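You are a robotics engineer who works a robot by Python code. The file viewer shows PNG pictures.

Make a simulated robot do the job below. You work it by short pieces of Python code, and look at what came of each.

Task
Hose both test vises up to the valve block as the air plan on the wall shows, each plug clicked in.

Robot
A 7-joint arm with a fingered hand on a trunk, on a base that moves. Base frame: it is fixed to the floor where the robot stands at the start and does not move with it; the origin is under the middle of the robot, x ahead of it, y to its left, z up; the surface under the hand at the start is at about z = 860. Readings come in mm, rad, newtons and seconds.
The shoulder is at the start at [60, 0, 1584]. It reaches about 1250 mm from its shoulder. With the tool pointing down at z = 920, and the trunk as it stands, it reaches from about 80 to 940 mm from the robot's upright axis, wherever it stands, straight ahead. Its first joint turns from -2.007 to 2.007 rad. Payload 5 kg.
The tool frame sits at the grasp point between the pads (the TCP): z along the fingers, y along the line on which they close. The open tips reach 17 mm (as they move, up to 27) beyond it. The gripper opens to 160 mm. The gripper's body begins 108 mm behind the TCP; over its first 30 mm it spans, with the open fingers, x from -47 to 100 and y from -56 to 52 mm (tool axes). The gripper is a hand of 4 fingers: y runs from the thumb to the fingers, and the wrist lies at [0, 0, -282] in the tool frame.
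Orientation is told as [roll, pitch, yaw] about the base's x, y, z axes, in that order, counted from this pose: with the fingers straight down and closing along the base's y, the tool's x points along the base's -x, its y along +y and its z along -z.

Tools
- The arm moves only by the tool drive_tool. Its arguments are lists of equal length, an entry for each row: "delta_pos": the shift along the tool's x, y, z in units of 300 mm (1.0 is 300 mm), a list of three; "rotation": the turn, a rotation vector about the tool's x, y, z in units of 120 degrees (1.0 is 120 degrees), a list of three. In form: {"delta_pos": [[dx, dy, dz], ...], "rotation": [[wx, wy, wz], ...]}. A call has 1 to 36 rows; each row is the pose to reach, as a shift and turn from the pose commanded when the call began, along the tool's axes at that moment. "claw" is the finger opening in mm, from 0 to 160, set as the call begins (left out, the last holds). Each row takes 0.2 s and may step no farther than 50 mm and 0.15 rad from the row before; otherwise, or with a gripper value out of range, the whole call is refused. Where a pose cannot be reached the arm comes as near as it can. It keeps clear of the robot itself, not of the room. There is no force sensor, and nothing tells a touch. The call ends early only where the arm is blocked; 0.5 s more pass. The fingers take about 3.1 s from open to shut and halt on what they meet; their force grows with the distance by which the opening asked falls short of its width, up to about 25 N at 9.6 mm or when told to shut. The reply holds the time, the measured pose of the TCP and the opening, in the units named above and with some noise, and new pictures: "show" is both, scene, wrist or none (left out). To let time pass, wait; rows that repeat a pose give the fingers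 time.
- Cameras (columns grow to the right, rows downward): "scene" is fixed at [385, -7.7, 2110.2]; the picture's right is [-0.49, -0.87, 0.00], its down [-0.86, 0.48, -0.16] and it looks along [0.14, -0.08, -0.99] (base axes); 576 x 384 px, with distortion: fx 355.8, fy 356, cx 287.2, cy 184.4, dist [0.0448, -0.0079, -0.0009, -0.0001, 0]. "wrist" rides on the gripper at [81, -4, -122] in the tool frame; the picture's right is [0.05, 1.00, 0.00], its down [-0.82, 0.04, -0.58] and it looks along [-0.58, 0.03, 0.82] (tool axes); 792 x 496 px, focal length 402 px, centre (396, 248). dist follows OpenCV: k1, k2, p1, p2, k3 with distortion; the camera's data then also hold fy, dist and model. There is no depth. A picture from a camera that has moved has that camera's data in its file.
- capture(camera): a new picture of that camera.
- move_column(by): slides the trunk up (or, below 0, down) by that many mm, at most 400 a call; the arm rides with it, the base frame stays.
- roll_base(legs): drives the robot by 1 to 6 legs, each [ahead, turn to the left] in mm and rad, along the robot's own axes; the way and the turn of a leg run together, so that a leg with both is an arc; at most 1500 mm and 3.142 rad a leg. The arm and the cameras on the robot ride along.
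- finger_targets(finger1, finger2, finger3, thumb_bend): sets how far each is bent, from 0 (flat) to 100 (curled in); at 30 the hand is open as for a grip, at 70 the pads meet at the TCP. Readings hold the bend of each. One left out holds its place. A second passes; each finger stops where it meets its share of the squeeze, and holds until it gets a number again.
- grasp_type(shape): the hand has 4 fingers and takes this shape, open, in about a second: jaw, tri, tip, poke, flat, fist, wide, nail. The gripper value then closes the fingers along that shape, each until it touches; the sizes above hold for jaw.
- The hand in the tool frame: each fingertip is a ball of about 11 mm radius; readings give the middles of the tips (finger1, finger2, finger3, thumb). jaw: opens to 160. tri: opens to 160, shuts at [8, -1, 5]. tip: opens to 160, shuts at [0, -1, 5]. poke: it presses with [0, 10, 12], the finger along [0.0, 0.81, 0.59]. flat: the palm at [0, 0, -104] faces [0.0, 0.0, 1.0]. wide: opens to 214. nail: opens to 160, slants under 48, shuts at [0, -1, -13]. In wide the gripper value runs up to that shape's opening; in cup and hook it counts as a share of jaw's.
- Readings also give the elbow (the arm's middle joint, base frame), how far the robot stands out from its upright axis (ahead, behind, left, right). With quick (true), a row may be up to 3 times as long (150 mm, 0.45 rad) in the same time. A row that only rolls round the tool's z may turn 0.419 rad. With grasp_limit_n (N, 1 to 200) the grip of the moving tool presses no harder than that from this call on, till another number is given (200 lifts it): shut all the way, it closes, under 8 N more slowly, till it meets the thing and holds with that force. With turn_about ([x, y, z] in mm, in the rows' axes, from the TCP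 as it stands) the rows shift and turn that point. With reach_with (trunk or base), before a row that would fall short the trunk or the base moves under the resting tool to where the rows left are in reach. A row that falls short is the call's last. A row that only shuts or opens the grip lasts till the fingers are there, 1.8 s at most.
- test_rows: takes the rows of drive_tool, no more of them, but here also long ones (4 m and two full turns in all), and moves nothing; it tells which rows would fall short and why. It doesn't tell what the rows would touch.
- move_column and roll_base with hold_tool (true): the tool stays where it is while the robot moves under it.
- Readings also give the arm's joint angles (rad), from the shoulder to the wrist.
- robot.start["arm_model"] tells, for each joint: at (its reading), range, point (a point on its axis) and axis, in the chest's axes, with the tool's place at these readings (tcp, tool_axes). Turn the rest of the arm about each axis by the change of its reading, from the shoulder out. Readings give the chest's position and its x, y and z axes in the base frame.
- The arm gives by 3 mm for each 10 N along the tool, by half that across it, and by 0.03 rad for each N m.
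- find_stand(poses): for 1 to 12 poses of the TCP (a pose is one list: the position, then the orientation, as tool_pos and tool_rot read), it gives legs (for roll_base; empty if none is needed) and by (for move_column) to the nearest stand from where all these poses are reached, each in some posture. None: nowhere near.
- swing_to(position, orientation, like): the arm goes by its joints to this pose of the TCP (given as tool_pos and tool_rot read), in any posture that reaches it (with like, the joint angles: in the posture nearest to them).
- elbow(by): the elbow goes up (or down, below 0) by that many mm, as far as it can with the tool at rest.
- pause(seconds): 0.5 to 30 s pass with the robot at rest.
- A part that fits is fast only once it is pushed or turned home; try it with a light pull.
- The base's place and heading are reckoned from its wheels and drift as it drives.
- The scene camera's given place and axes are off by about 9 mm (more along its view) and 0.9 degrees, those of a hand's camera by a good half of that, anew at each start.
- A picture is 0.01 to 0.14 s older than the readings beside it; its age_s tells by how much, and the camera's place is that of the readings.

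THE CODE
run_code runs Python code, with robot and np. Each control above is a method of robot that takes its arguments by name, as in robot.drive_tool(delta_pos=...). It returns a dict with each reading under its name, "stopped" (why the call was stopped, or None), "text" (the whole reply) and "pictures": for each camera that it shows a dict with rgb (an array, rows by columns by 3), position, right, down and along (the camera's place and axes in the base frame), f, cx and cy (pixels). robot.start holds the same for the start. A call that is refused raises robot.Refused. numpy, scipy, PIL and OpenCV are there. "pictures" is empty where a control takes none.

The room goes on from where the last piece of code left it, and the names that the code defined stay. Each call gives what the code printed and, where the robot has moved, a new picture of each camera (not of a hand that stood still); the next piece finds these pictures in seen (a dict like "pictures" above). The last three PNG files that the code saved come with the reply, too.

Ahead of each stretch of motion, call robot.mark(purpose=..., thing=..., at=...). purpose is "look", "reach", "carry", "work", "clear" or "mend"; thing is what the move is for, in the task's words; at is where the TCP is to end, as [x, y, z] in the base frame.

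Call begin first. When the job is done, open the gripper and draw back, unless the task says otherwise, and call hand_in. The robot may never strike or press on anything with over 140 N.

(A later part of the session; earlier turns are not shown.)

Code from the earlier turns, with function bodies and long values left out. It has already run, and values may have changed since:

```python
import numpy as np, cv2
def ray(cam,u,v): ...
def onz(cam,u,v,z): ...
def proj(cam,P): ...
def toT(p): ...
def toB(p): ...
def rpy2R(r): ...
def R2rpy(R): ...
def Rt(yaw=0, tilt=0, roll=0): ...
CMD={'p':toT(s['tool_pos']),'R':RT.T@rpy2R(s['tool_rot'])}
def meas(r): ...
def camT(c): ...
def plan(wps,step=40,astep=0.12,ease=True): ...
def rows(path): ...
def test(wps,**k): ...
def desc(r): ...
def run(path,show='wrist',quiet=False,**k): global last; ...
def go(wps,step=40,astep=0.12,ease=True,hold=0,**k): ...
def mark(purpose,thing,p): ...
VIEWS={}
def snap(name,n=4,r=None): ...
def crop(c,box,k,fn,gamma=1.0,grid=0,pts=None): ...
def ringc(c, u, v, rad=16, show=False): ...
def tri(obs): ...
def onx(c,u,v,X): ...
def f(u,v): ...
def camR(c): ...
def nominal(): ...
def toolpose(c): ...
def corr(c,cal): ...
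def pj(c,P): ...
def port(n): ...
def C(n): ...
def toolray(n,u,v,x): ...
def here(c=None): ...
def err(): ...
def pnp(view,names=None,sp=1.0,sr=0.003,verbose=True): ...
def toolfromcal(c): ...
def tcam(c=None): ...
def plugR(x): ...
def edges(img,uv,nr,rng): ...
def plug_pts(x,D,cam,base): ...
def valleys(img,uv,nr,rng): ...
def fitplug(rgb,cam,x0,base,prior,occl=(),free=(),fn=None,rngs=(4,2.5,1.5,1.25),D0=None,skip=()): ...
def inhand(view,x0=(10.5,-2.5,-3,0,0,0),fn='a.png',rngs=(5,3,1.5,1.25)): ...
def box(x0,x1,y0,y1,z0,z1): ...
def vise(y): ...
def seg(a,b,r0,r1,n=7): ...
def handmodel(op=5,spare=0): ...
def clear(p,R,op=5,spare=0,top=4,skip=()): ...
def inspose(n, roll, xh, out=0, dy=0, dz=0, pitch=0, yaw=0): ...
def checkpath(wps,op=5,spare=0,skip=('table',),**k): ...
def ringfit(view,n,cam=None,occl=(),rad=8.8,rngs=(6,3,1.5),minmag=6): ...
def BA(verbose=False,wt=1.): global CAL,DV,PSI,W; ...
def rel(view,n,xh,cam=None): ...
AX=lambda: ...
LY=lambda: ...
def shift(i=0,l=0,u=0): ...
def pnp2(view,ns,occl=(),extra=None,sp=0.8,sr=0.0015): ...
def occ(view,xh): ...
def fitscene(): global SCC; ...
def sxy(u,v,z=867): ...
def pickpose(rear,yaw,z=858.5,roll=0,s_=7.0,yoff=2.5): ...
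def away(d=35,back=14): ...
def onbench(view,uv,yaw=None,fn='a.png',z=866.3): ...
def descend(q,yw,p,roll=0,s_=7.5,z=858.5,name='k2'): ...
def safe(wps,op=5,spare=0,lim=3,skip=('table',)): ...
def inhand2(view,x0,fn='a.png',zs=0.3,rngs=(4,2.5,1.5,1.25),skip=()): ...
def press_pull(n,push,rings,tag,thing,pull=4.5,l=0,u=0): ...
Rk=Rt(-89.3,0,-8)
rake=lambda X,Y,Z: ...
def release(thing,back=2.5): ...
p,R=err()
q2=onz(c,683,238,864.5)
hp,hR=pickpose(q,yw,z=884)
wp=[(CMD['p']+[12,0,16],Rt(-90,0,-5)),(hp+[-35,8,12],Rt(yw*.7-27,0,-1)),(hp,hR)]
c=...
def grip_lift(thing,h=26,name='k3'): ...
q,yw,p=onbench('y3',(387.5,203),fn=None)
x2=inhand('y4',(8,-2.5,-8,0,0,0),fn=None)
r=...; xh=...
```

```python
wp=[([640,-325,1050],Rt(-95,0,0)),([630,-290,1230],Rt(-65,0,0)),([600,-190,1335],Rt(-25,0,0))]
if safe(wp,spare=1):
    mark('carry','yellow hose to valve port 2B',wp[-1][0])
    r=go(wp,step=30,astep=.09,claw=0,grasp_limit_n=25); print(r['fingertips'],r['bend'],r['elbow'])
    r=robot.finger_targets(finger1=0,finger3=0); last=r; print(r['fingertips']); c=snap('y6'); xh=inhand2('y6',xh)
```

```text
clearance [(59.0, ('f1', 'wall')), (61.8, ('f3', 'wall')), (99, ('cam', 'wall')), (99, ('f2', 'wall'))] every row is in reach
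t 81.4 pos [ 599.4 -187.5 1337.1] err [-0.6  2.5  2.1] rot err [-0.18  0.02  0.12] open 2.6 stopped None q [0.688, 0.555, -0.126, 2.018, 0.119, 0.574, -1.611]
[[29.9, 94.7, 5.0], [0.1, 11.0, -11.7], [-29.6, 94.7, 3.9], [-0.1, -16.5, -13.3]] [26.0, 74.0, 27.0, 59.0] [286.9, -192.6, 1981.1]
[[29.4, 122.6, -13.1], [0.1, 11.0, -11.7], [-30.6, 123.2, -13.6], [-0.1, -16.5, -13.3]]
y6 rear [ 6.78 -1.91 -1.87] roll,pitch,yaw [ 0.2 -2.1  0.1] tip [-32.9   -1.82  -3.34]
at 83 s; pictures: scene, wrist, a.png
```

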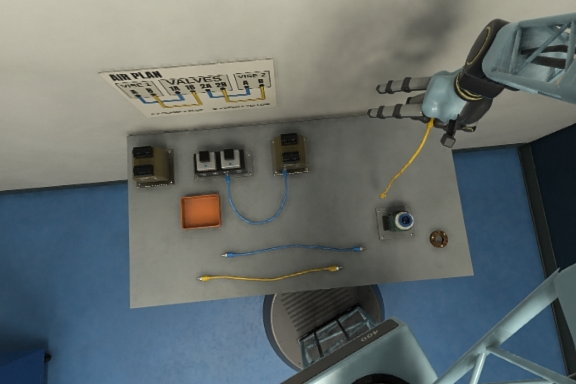

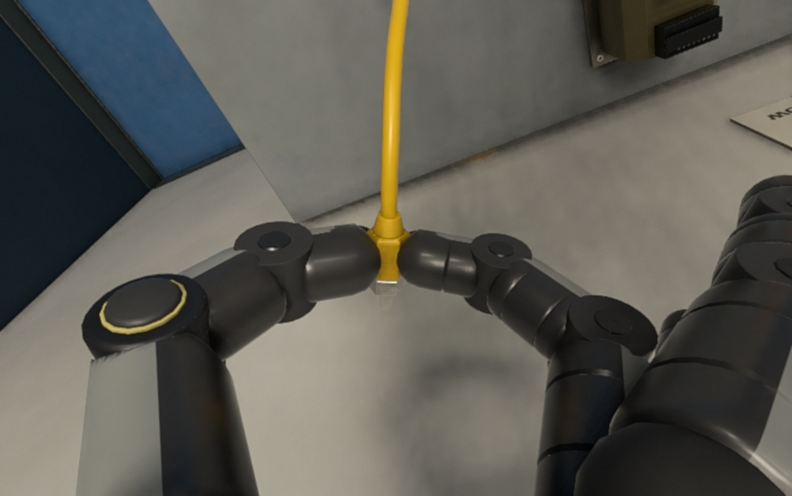

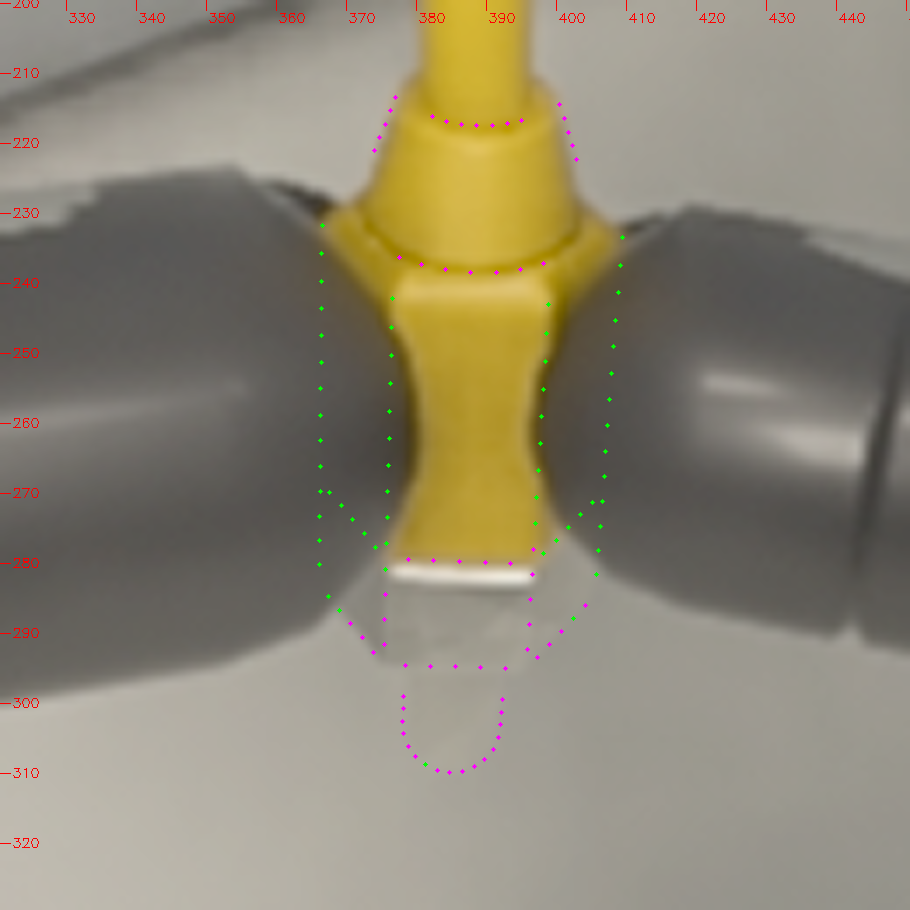

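```python
print(sxy(383,196,900),sxy(383,196,940))
for ro in(28,32,35): print(ro,clear(*inspose('2B',ro,xh),top=4))
pp,RR=inspose('2B',32,xh,out=19)
wp=[([610,-70,1290],Rt(-3,0,0)),([580,120,1110],Rt(8,0,10)),([545,265,955],Rt(5,0,26)),([552,297,912],Rt(1,0,32)),(pp,RR)]
if safe(wp):
    mark('carry','yellow hose plug to valve port 2B',pp)
    r=go(wp,step=30,astep=.09); print(r['fingertips']); c=snap('y7'); xh=inhand2('y7',xh)
    cam=pnp2('y7',['2B','1B','1A','V1B'],occ('y7',xh)); d,a=rel('y7','2B',xh,cam); crop(c,(270,170,560,400),5,'b.png',.6,10)
```

```text
[ 489.41130565 -187.27723248  900.        ] [ 485.05786828 -176.82980055  940.        ]
28 [(1.0, 'f3', 's1'), (6.5, 'thumb', 'vb'), (7.2, 'f2', 'vb'), (12.8, 'f3', 'c1')]
32 [(6.5, 'thumb', 'vb'), (7.2, 'f2', 'vb'), (8.2, 'f3', 's1'), (11.4, 'thumb', 'vp')]
35 [(6.5, 'thumb', 'vb'), (7.2, 'f2', 'vb'), (9.2, 'thumb', 'vp'), (13.2, 'f3', 'c1')]
clearance [(16.0, ('f3', 's1')), (23.1, ('thumb', 'vp')), (25.5, ('thumb', 'vb')), (26.2, ('f2', 'vb'))] every row is in reach
t 91.0 pos [575.1 302.1 903.3] err [-0.4  0.6 -0. ] rot err [-0.11  0.25 -0.15] open 130.9 stopped None q [0.67, 1.574, 0.534, 1.691, -0.044, 0.052, -1.751]
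[[30.2, 125.8, -16.3], [0.1, 11.0, -11.7], [-29.8, 124.2, -15.3], [-0.1, -16.5, -13.3]]
y7 rear [ 6.79 -1.89 -2.14] roll,pitch,yaw [-0.9 -2.3 -0.2] tip [-32.88  -2.06  -3.71]
  ring 2B [384.7 318.8] [ 0.04 -0.72  8.79] 41 0.02
  ring 1B [512.8 264.3] [ 1.42 -2.71  9.73] 20 0.25
  ring 1A [563.9 247.4] [ 0.59 -0.21  8.86] 48 0.03
  ring V1B [699.5 193.5] [0.87 0.13 8.71] 48 0.1
  pnp [0.39 0.59 0.73] [ 0.02 -0.05 -0.13] {'2B': [0.06, 0.07], '1A': [-0.07, -0.08]}
y7 tool [575.64 301.87 902.61] tool-cmd [ 0.1   0.38 -0.69] nose rel. port (in,left,up) [-5.49 -0.04 -0.63] axis yaw,up deg [-0.4 -0.3]
at 91 s; pictures: scene, wrist, a.png, b.png
```

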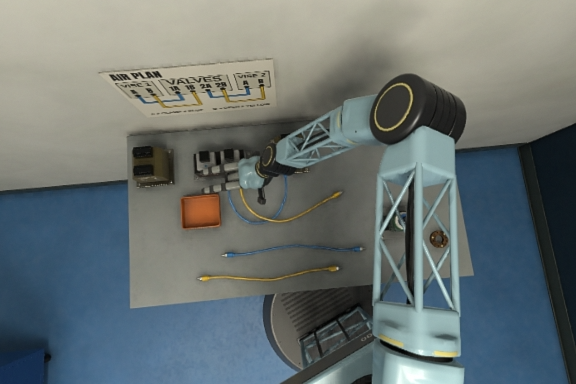

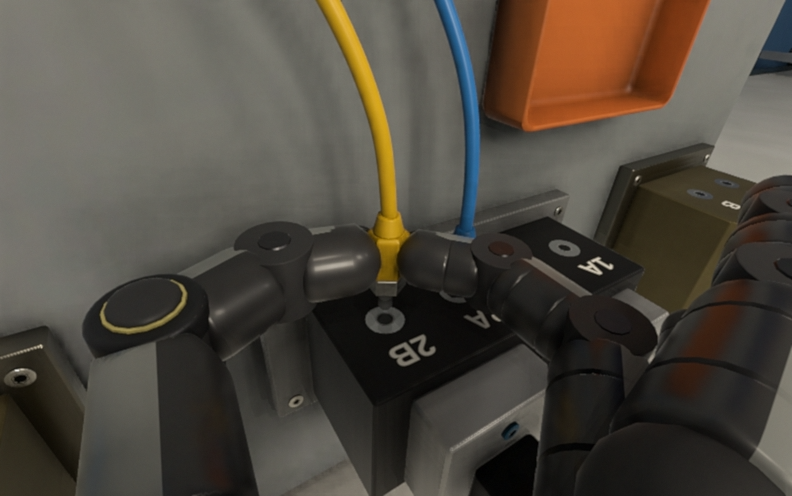

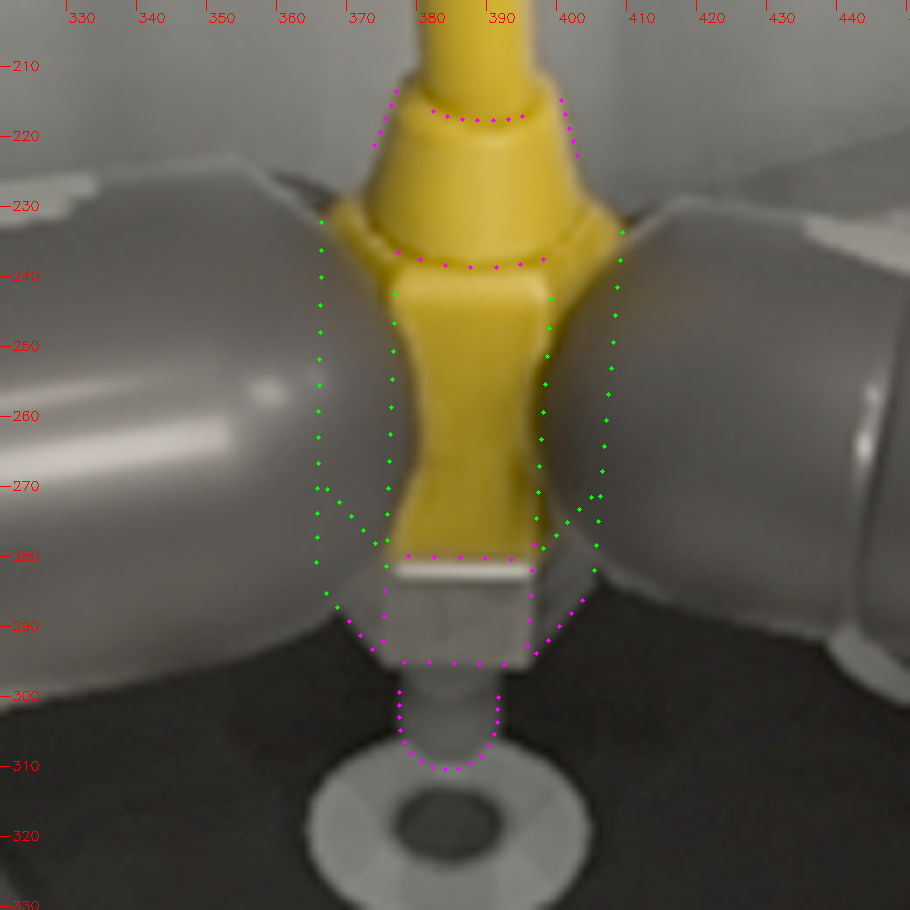

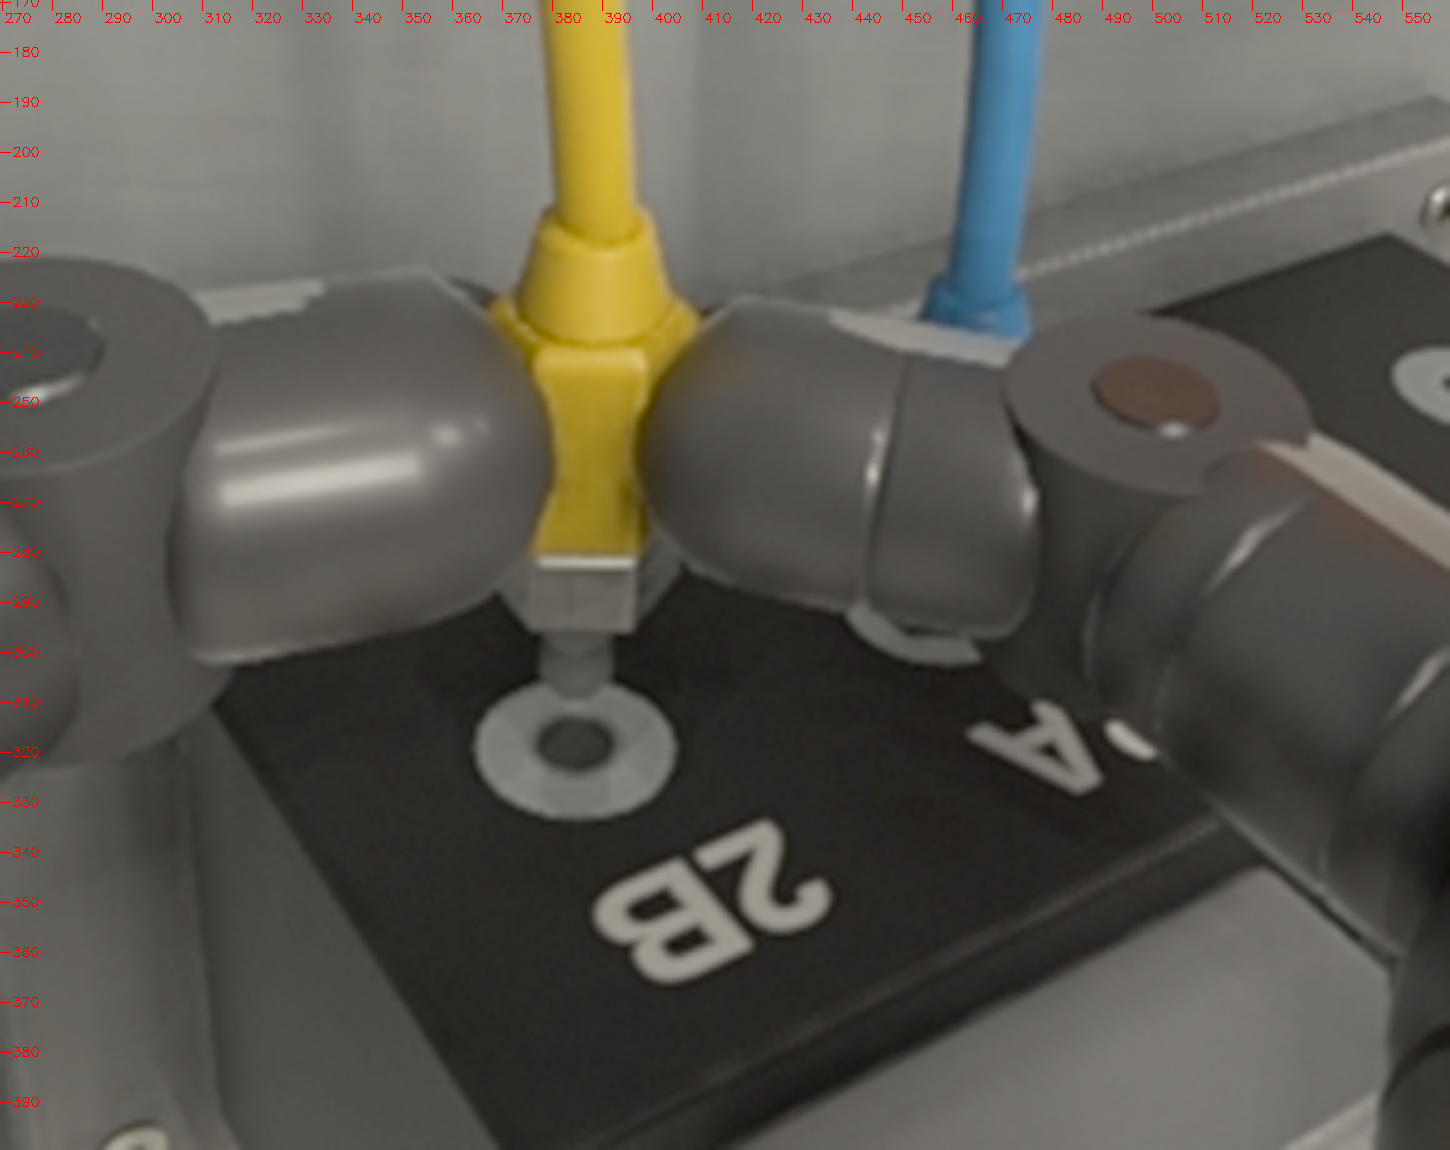

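```python
def enter(n,d,rings,tag,thing,l=None,u=None,depth=4.5):
    l=-d[1]*.6 if l is None else l; u=-d[2]*.6 if u is None else u
    mark('work',thing,shift(-d[0]+13.4,l,u))
    r=go([(shift(min(2.5,-d[0]*.5),l,u),CMD['R']),(shift(-d[0]+depth,l,u),CMD['R'])],step=3); c=snap(tag)
    cam=pnp2(tag,rings,occ(tag,xh)); d,a=rel(tag,n,xh,cam); crop(c,(310,200,470,340),6,'a.png',.6,10)
    p,_=toolfromcal(cam); return d,float((CMD['p']-p)@AX())
d,over=enter('2B',d,['2B','1A','V1B'],'y8','yellow hose plug into valve port 2B')
if d[0]>2.3 and abs(d[1])<1.3 and over<3:
    press_pull('2B',13-d[0]-over+7,['1B','1A'],'y9','yellow hose plug in valve port 2B')
```

```text
t 92.1 pos [583.8 302.2 903.6] err [-1.7  0.5 -0.1] rot err [-0.11  0.25 -0.15] open 131.2 stopped None q [0.668, 1.573, 0.536, 1.674, -0.044, 0.07, -1.747]
  ring 2B [383.5 301.5] [-1.38 -1.26  8.73] 33 0.02
  ring 1A [565.9 233.1] [-1.8  -0.82  8.78] 48 0.06
  ring V1B [702.6 181.9] [-3.12 -0.65  8.6 ] 48 0.07
  pnp [ 1.46  0.25 -0.17] [ 0.04  0.08 -0.08] {'2B': [0.26, 0.26], '1A': [-0.07, -0.05], 'V1B': [0.04, -0.01]}
y8 tool [584.38 301.96 904.  ] tool-cmd [-1.15  0.31  0.31] nose rel. port (in,left,up) [ 3.24 -0.09  0.77] axis yaw,up deg [-0.5 -0.3]
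t 93.4 pos [594.2 302.6 903.4] err [-7.   0.8 -0.3] rot err [ 0.    0.43 -0.1 ] open 131.3 stopped None q [0.656, 1.564, 0.529, 1.651, 0.061, 0.099, -1.836]
  ring 1B [519.8 236.2] [-0.95 -0.11  8.76] 35 0.04
  ring 1A [570.6 218.5] [-1.13  0.06  8.8 ] 48 0.04
  pnp [ 0.57 -0.18 -0.09] [ 0.01  0.02 -0.01] {'1B': [0.17, 0.13], '1A': [-0.02, -0.03]}
y9a tool [593.84 301.9  904.17] tool-cmd [-7.3   0.05  0.49] nose rel. port (in,left,up) [12.71 -0.26  0.78] axis yaw,up deg [-0.4 -0.6]
overtravel 7.3
t 94.4 pos [593.9 302.2 903. ] err [ 4.6  0.5 -0.7] rot err [-0.1  -0.09 -0.15] open 131.1 stopped None q [0.661, 1.564, 0.531, 1.663, 0.056, 0.079, -1.838]
  ring 1B [520.8 236.2] [-0.45 -0.1   8.75] 36 0.04
  ring 1A [571.6 218.3] [-0.48  0.03  8.84] 48 0.05
  pnp [ 0.31 -0.08  0.04] [ 0.01  0.   -0.01] {'1B': [0.17, 0.07], '1A': [-0.03, -0.02]}
y9b tool [593.76 301.44 903.77] tool-cmd [ 4.41 -0.26  0.09] nose rel. port (in,left,up) [12.6  -0.77  0.73] axis yaw,up deg [-0.5  0. ]
[[30.2, 125.8, -16.3], [0.1, 11.0, -11.7], [-29.8, 124.2, -15.3], [-0.1, -16.5, -13.3]]
at 94 s; pictures: scene, wrist, a.png, b.png
```

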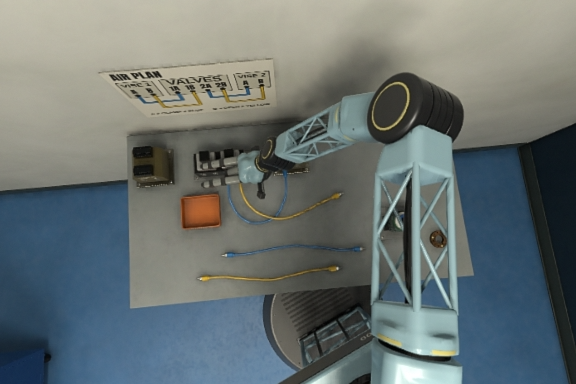

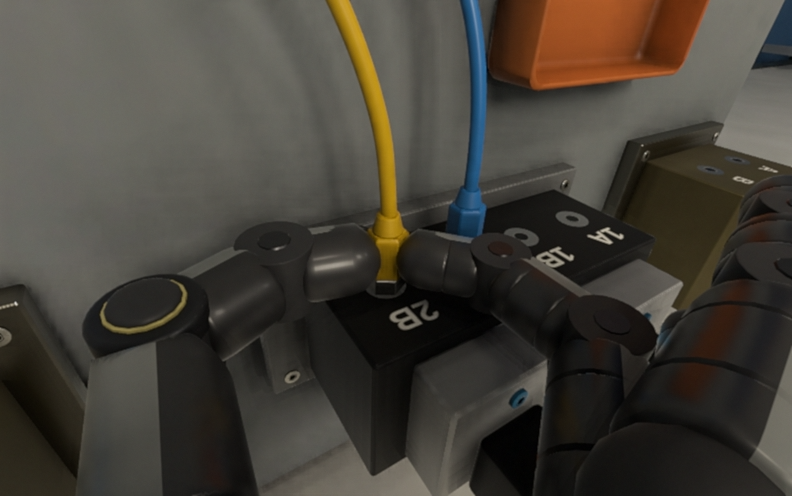

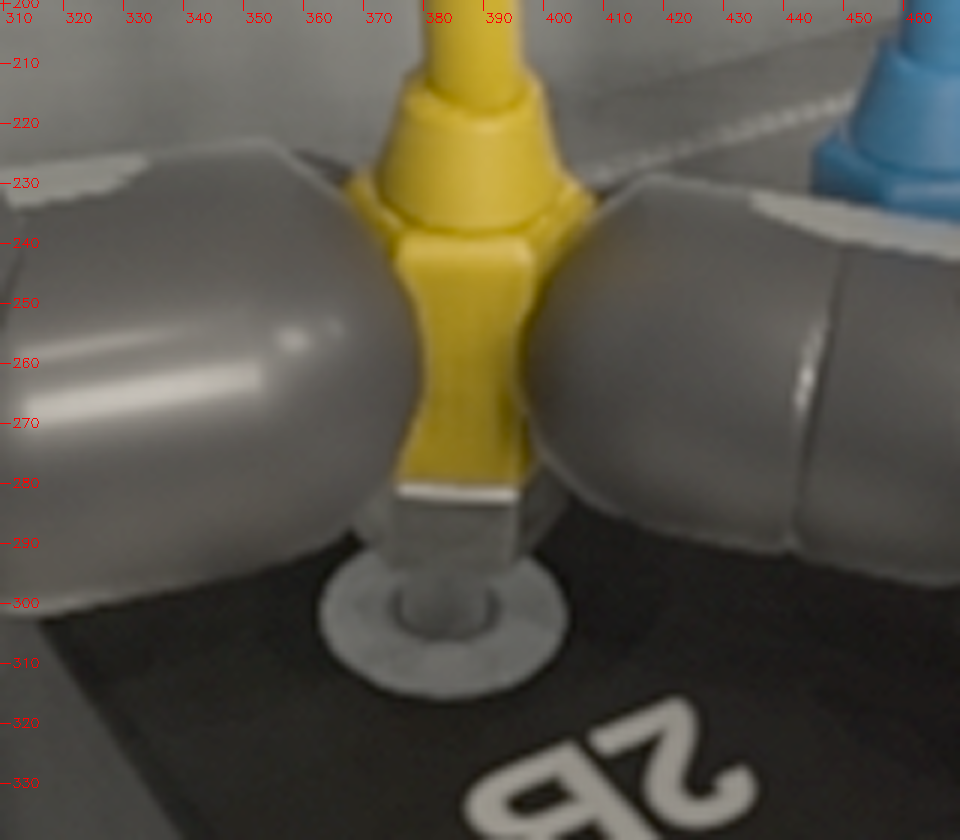

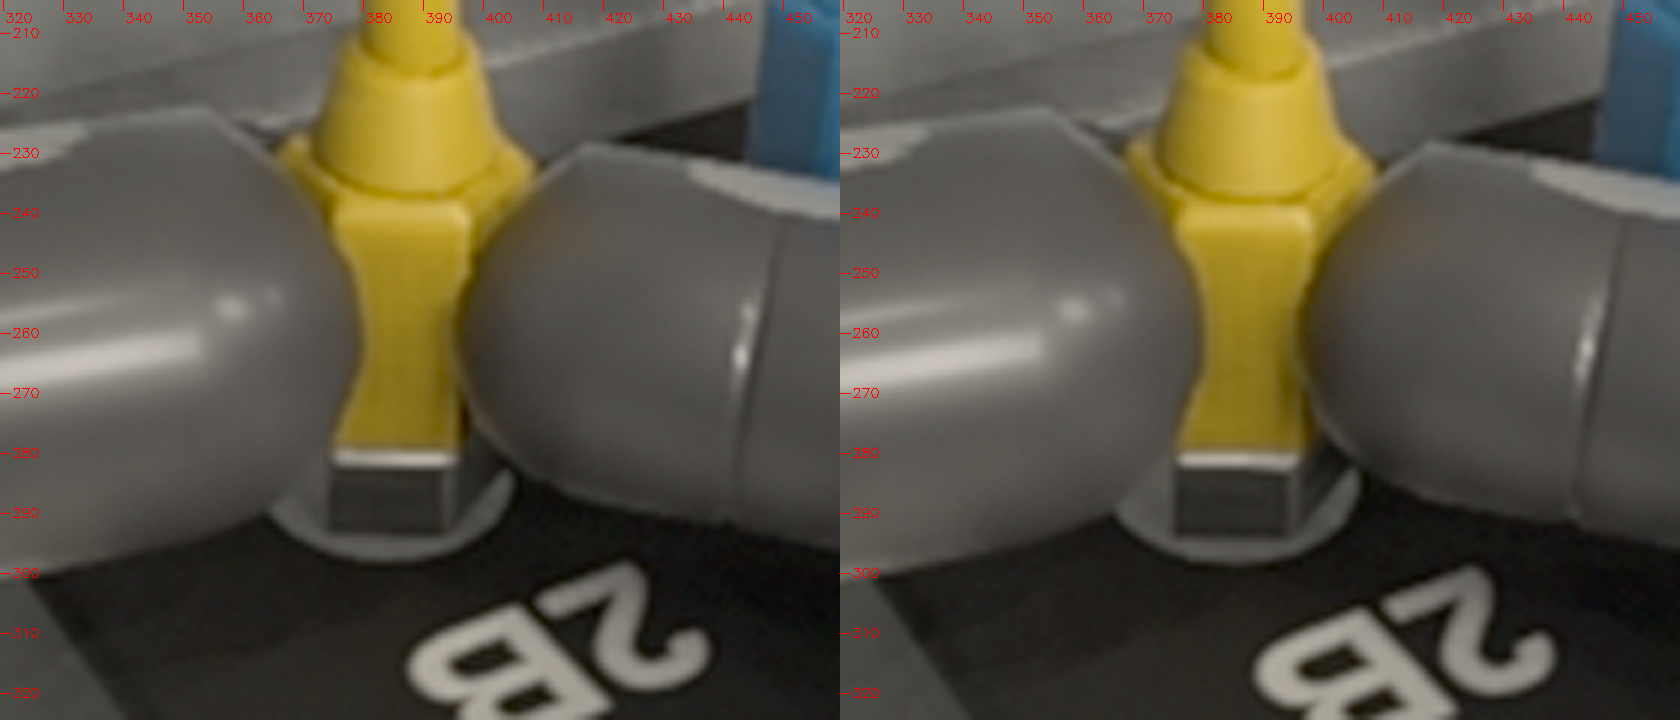

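```python
def scene(n=8):
    ims=[robot.capture(camera='scene')['pictures']['scene']['rgb'].astype(float) for i in range(n)]; return {'rgb':np.mean(ims,0).astype(np.uint8)}
crop(scene(),(270,150,370,230),12,'a.png',.8,10)
```

```text
at 94 s; pictures: a.png
```

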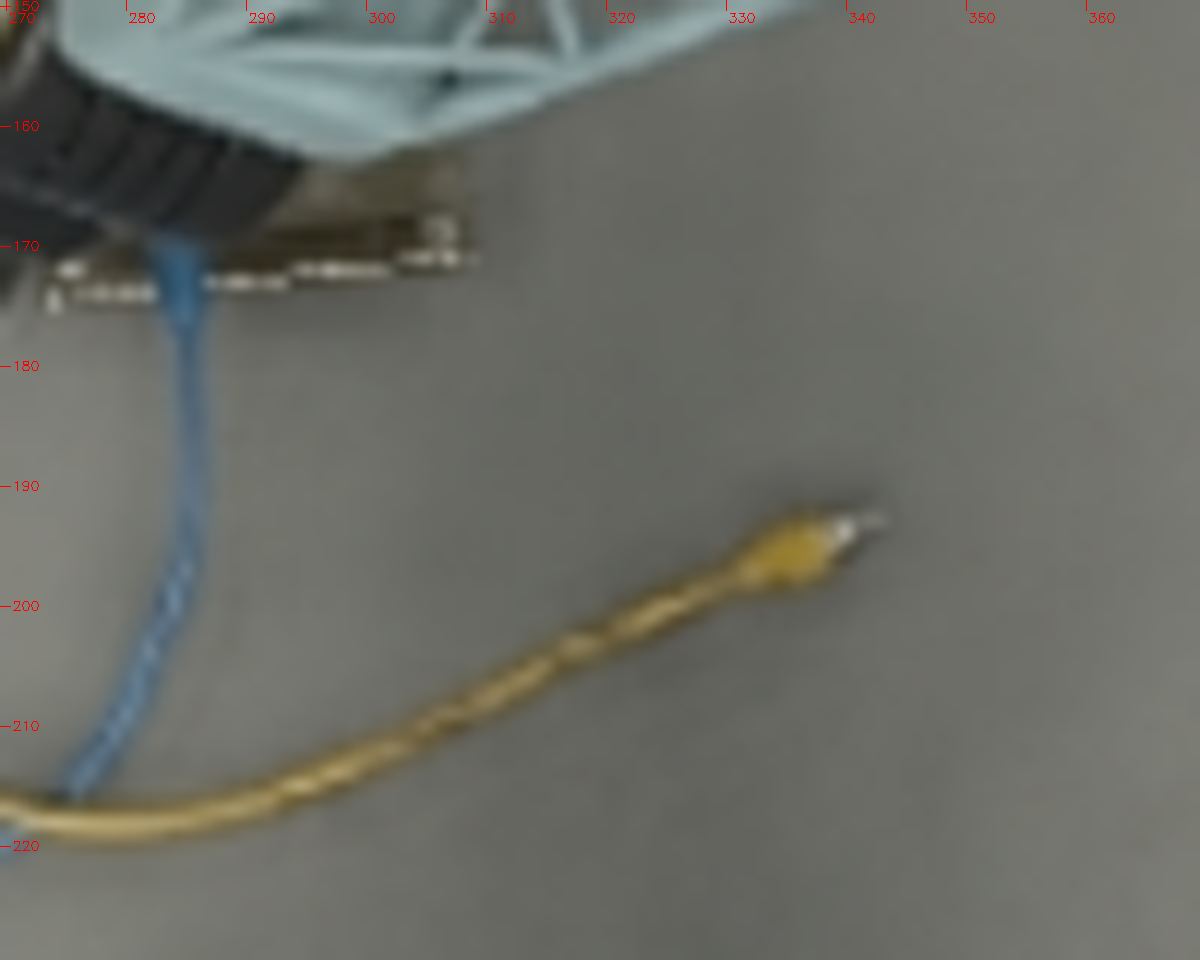

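```python
q=sxy(333.0,196.4); a_,b_=sxy(325,200.3),sxy(342.5,192.4); yw=np.degrees(np.arctan2(*(b_-a_)[1::-1])); print(q,yw)
for y_,ro in [(yw,0),(yw,4),(-75,0),(-75,3),(-78,0),(-78,2),(-80,0),(-84,0)]:
    print(round(y_),ro,clear(*pickpose(q,y_,roll=ro),op=28,skip=('table',),top=3))
```

```text
[506.17008662 -21.79396047 867.        ] -70.45038447955903
-70 0 [(-0.4, 'f1', 'V2plate'), (14.5, 'f1', 'V2body'), (23.0, 'f1', 'V2b2')]
-70 4 [(4.8, 'f1', 'V2plate'), (15.0, 'f1', 'V2body'), (23.5, 'f1', 'V2b2')]
-75 0 [(8.5, 'f1', 'V2plate'), (23.6, 'f1', 'V2body'), (32.1, 'f1', 'V2b2')]
-75 3 [(10.7, 'f1', 'V2plate'), (23.9, 'f1', 'V2body'), (32.4, 'f1', 'V2b2')]
-78 0 [(14.6, 'f1', 'V2plate'), (29.8, 'f1', 'V2body'), (38.3, 'f1', 'V2b2')]
-78 2 [(15.6, 'f1', 'V2plate'), (30.0, 'f1', 'V2body'), (38.5, 'f1', 'V2b2')]
-80 0 [(18.7, 'f1', 'V2plate'), (34.0, 'f1', 'V2body'), (42.5, 'f1', 'V2b2')]
-84 0 [(27.3, 'f1', 'V2plate'), (42.6, 'f1', 'V2body'), (51.1, 'f1', 'V2b2')]
at 94 s; pictures: none, as the robot has not moved
```

```python
hp,hR=pickpose(q,-73,z=884,roll=1)
wp=[away(35,18),([505,205,965],Rt(-15,0,18)),([490,20,945],Rt(-62,0,4)),(hp,hR)]
if safe(wp,op=24):
    release('yellow hose plug in valve port 2B'); snap('y10')
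    mark('reach','yellow hose, second plug',hp)
    r=go(wp,claw=28,step=38,grasp_limit_n=200); print(r['fingertips'],r['bend']); c=snap('z1'); crop(c,(280,130,520,320),5,'b.png',.6,10)
    crop(VIEWS['y10'],(330,170,560,340),6,'a.png',.6,10)
```

```text
clearance [(1.0, ('f3', 'V2jaw')), (4.2, ('f1', 'V2body')), (8.5, ('f1', 'V2b2')), (11.3, ('f3', 'V2b3'))] every row is in reach
at 94 s; pictures: scene, wrist
```

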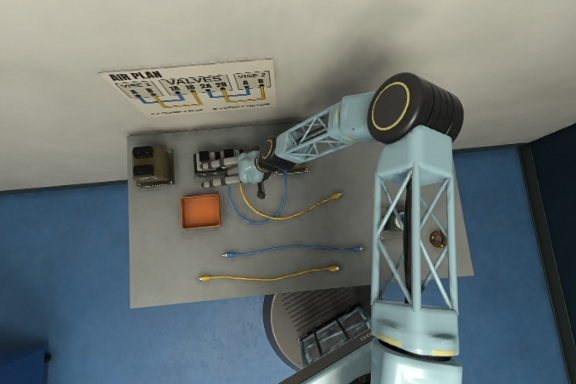

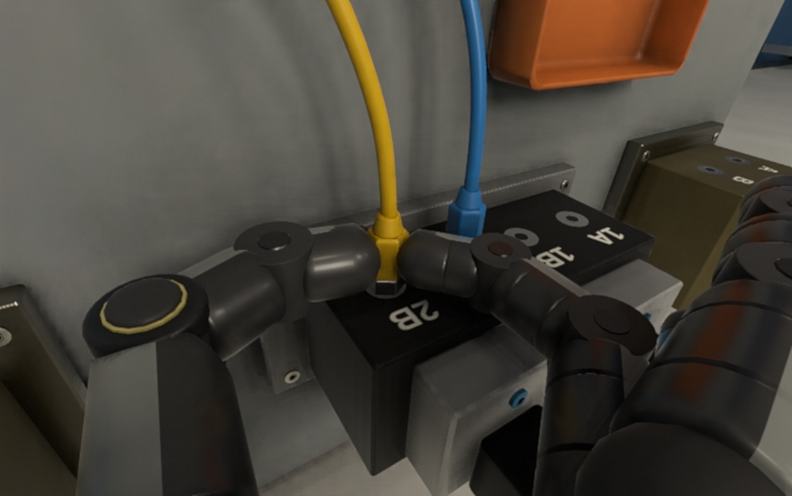

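```python
wp=[away(35,18),([490,200,965],Rt(-15,0,18)),([475,10,945],Rt(-62,0,4)),(hp+[-3,0,22],hR),(hp,hR)]
if safe(wp,op=24):
    release('yellow hose plug in valve port 2B'); snap('y10')
    mark('reach','yellow hose, second plug',hp)
    r=go(wp,claw=28,step=38,grasp_limit_n=200); print(r['fingertips'],r['bend']); c=snap('z1'); crop(c,(280,130,520,320),5,'b.png',.6,10)
    crop(VIEWS['y10'],(330,170,560,340),6,'a.png',.6,10)
```

```text
clearance [(12.8, ('f1', 'V2body')), (16.0, ('thumb', 'vb')), (16.7, ('f3', 'V2jaw')), (17.1, ('f2', 'vb'))] every row is in reach
t 95.5 pos [592.3 301.6 903.7] err [ 0.5 -0.2  0. ] rot err [-0.04  0.02 -0.04] open 16.5 stopped None q [0.66, 1.564, 0.531, 1.663, 0.056, 0.082, -1.836]
nail [[30.2, 125.8, -16.3], [-0.7, 19.0, -10.7], [-29.8, 124.2, -15.3], [0.4, -23.8, -14.4]] [0.0, 71.0, 2.0, 54.0]
t 99.0 pos [508.8 -24.1 884.4] err [-1.8  3.6  0.4] rot err [ 0.05  0.04 -0.07] open 27.4 stopped None q [0.784, 1.414, 0.23, 1.948, 0.766, -0.314, -1.367]
[[29.0, 124.3, -14.0], [0.3, 25.4, -12.9], [-29.8, 124.2, -15.3], [-0.2, -26.6, -13.7]] [1.0, 68.0, 2.0, 53.0]
at 99 s; pictures: scene, wrist, b.png, a.png
```

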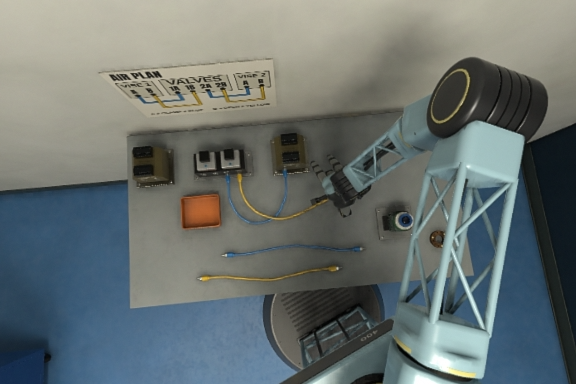

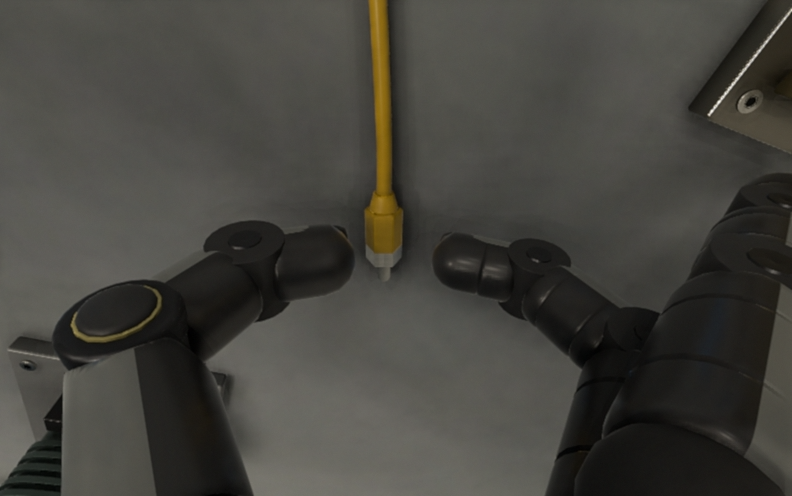

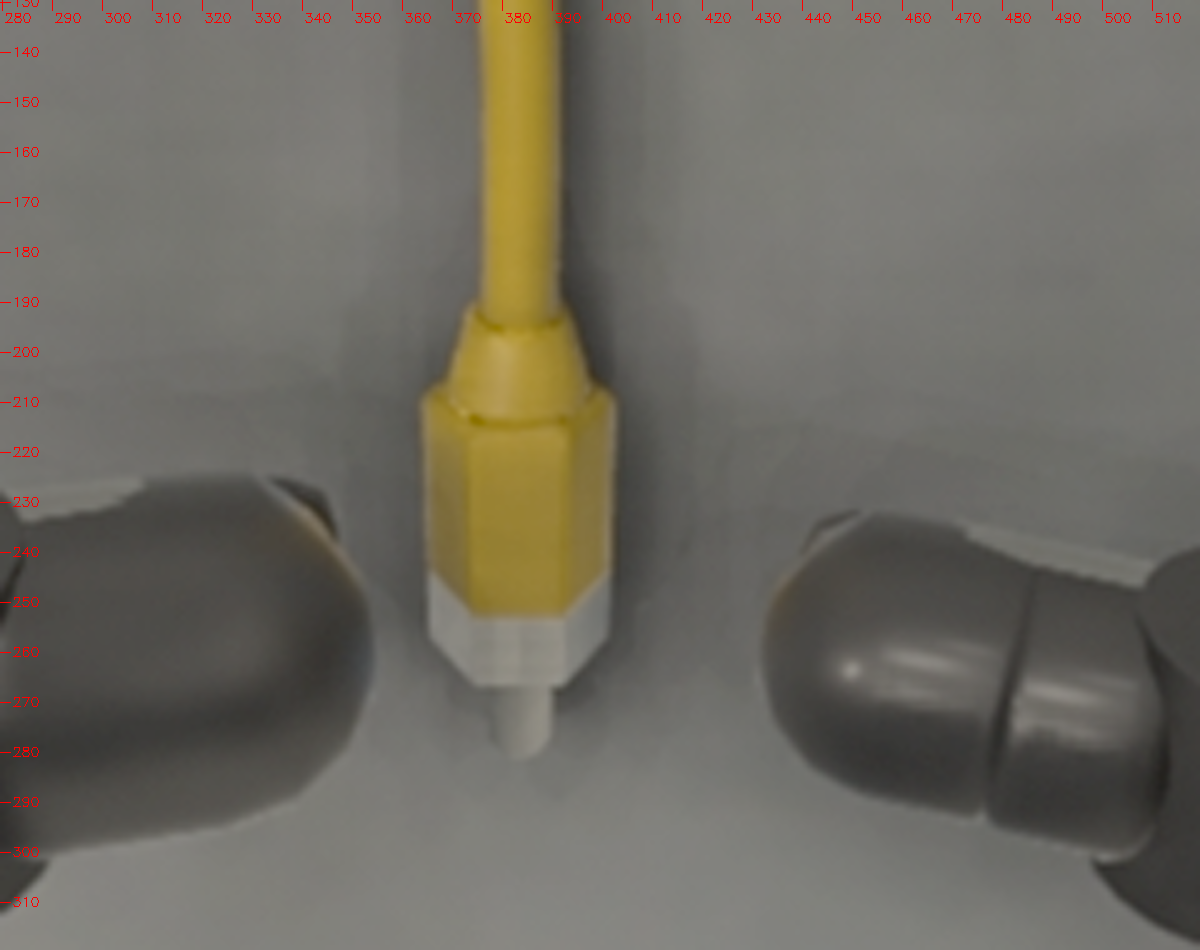

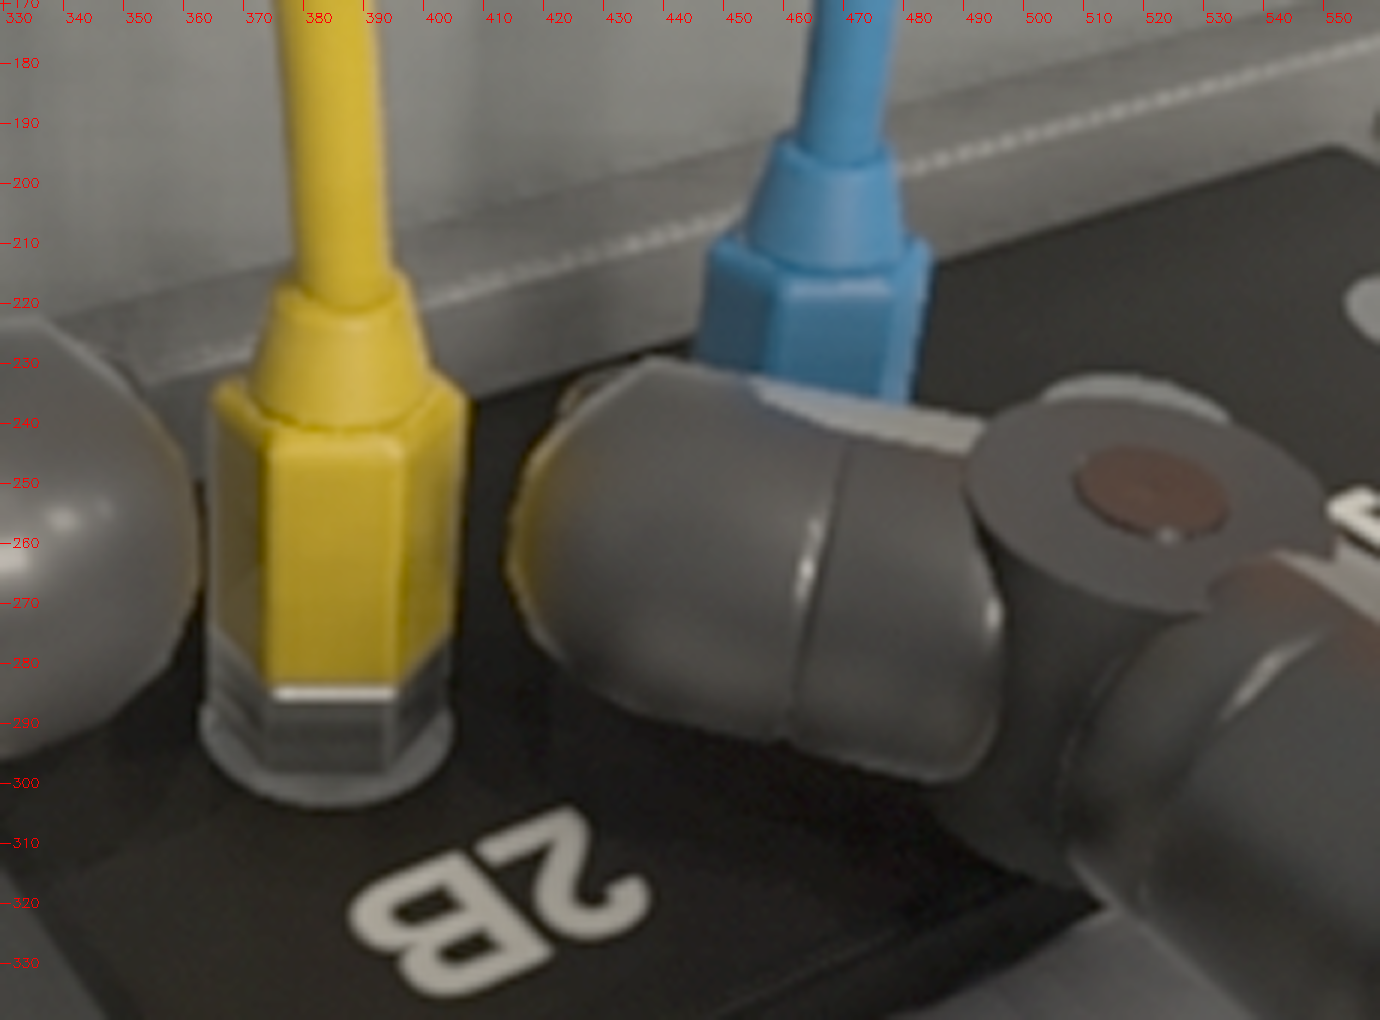

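```python
q,yw,p=onbench('z1',(383.3,209),fn=None); yw=min(yw,-72.5)
mark('reach','yellow hose, second plug',pickpose(q,yw)[0])
r=descend(q,yw,p,roll=1,name='z2'); x2=inhand('z2',(8,-2.5,-8,0,0,0),fn=None)
if 5.5<x2[0]<11 and abs(x2[1]+2.5)<3 and x2[2]<-6.3:
    r=grip_lift('yellow hose, second plug',name='z3'); xh=inhand2('z3',(x2[0],-2.5,-2,0,-2,0))
    for ro in(-10,-5,0,5,10,20,30,40): print(ro,[clear(*inspose('V2B',ro,xh),spare=sp,top=3) for sp in(0,1)])
```

```text
plug rear [501.9 -20.8 867.3] roll,pitch [-0.1 -0.1] yaw -71.3 tool [507.2 -25.1 884.6] tool-cmd [-3.4  2.6  0.6] in tool [ 5.6 -4.1 17.3]
clear [(3.7, 'f1', 'V2plate'), (18.3, 'f1', 'V2body'), (26.7, 'f1', 'V2b2'), (34.7, 'f1', 'V2b3')]
t 100.1 pos [508.5 -29.8 858.5] err [-1.5  0.1  0. ] rot err [0.17 0.02 0.06] open 27.5 stopped None q [0.782, 1.464, 0.22, 1.899, 0.742, -0.309, -1.363]
z2 rear [ 9.17 -2.75 -8.25] roll,pitch,yaw [-1.1 -0.4  1.3] sd [0.34 0.04 0.46 0.48 0.33 0.14] tip [-30.52  -1.84  -8.51]
t 101.8 pos [510.2 -29.5 858.8] err [0.3 0.3 0.3] rot err [ 0.19 -0.03  0.01] open 9.3 stopped None q [0.787, 1.464, 0.223, 1.901, 0.735, -0.314, -1.363]
[[30.2, 115.7, -7.3], [-0.2, 12.3, -13.7], [-30.0, 116.4, -7.5], [-0.2, -18.9, -14.1]] [9.0, 74.0, 10.0, 57.0]
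t 103.4 pos [510.6 -29.3 884.4] err [ 0.6  0.5 -0.1] rot err [0.05 0.04 0.01] open 4.7 stopped None q [0.782, 1.424, 0.222, 1.936, 0.749, -0.305, -1.363]
[[29.8, 97.5, 3.6], [0.3, 12.5, -10.5], [-30.2, 95.9, 3.8], [-0.6, -16.8, -14.6]] [25.0, 74.0, 26.0, 59.0]
z3 rear [ 7.37 -1.2  -2.15] roll,pitch,yaw [ 4.4 -2.9  0.7] tip [-32.28  -0.73  -4.16]
-10 [[(3.5, 'f2', 'V2b2'), (4.1, 'f2', 'V2body'), (4.5, 'f3', 'V2jaw')], [(0.1, 'f3', 'V2plate'), (1.4, 'f3', 'V2body'), (3.4, 'f3', 'V2jaw')]]
-5 [[(0.2, 'f3', 'V2jaw'), (3.5, 'f2', 'V2b2'), (3.7, 'f2', 'V2b3')], [(-1.4, 'f3', 'V2jaw'), (-0.8, 'f3', 'V2body'), (3.5, 'f2', 'V2b2')]]
0 [[(-3.2, 'f3', 'V2jaw'), (3.4, 'f2', 'V2jaw'), (3.5, 'f2', 'V2b3')], [(-6.3, 'f3', 'V2jaw'), (-1.0, 'f3', 'V2body'), (3.4, 'f2', 'V2jaw')]]
5 [[(-5.7, 'f3', 'V2jaw'), (3.5, 'f2', 'V2jaw'), (3.6, 'f2', 'V2b3')], [(-9.1, 'f3', 'V2jaw'), (-2.0, 'f3', 'V2body'), (1.9, 'f3', 'V2b2')]]
10 [[(-7.1, 'f3', 'V2jaw'), (3.5, 'f2', 'V2jaw'), (4.3, 'f2', 'V2b3')], [(-9.5, 'f3', 'V2jaw'), (-2.1, 'f3', 'V2body'), (1.1, 'f3', 'V2b2')]]
20 [[(-6.9, 'f3', 'V2jaw'), (4.0, 'f2', 'V2jaw'), (4.8, 'f2', 'V2b3')], [(-13.1, 'f3', 'V2jaw'), (-0.0, 'f3', 'V2body'), (0.9, 'f3', 'V2b2')]]
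30 [[(-6.7, 'f3', 'V2jaw'), (4.0, 'f2', 'V2jaw'), (5.2, 'f2', 'V2b3')], [(-13.0, 'f3', 'V2jaw'), (1.7, 'f3', 'V2b3'), (3.3, 'f3', 'V2b2')]]
40 [[(-2.6, 'f3', 'V2jaw'), (4.0, 'f2', 'V2jaw'), (5.3, 'thumb', 'V2plate')], [(-12.7, 'f3', 'V2jaw'), (4.0, 'f2', 'V2jaw'), (4.4, 'f3', 'V2b3')]]
at 103 s; pictures: scene, wrist, a.png
```

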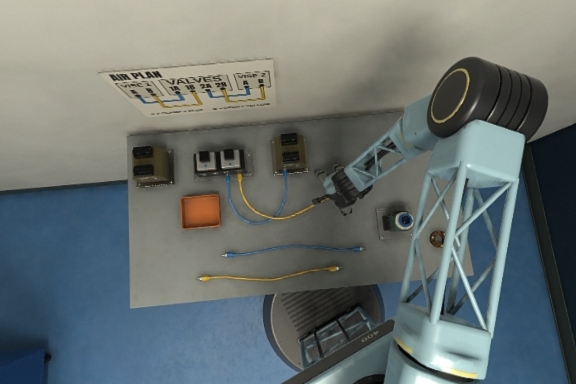

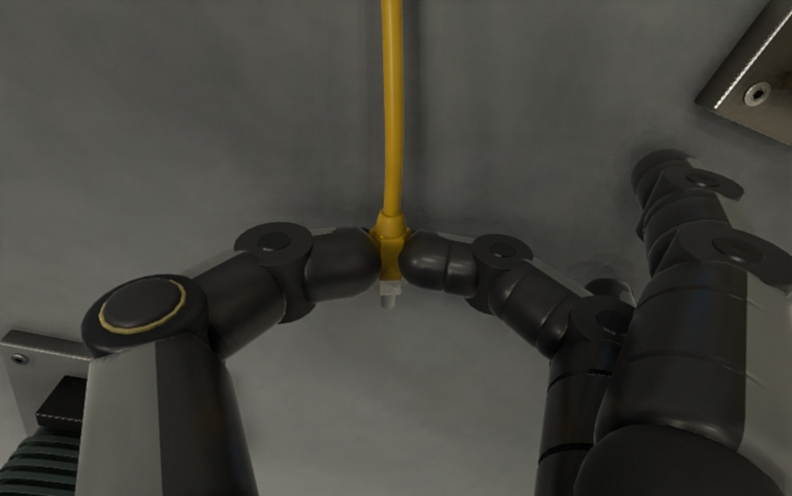

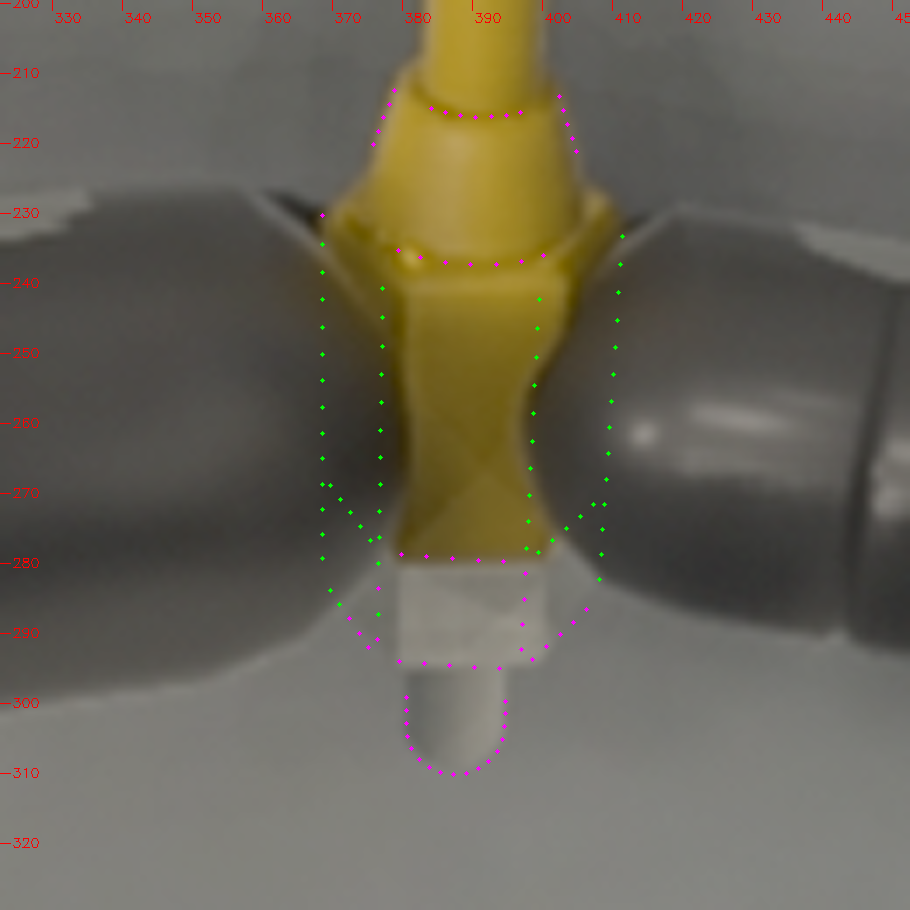

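```python
crop(VIEWS['p1'],(270,290,420,390),10,'a.png',.45,10)
crop(VIEWS['j4b'],(200,360,500,496),5,'b.png',.45,10)
crop(VIEWS['y6'],(440,130,792,496),4,'c.png',.5,10)
```

```text
at 103 s; pictures: a.png, b.png, c.png
```

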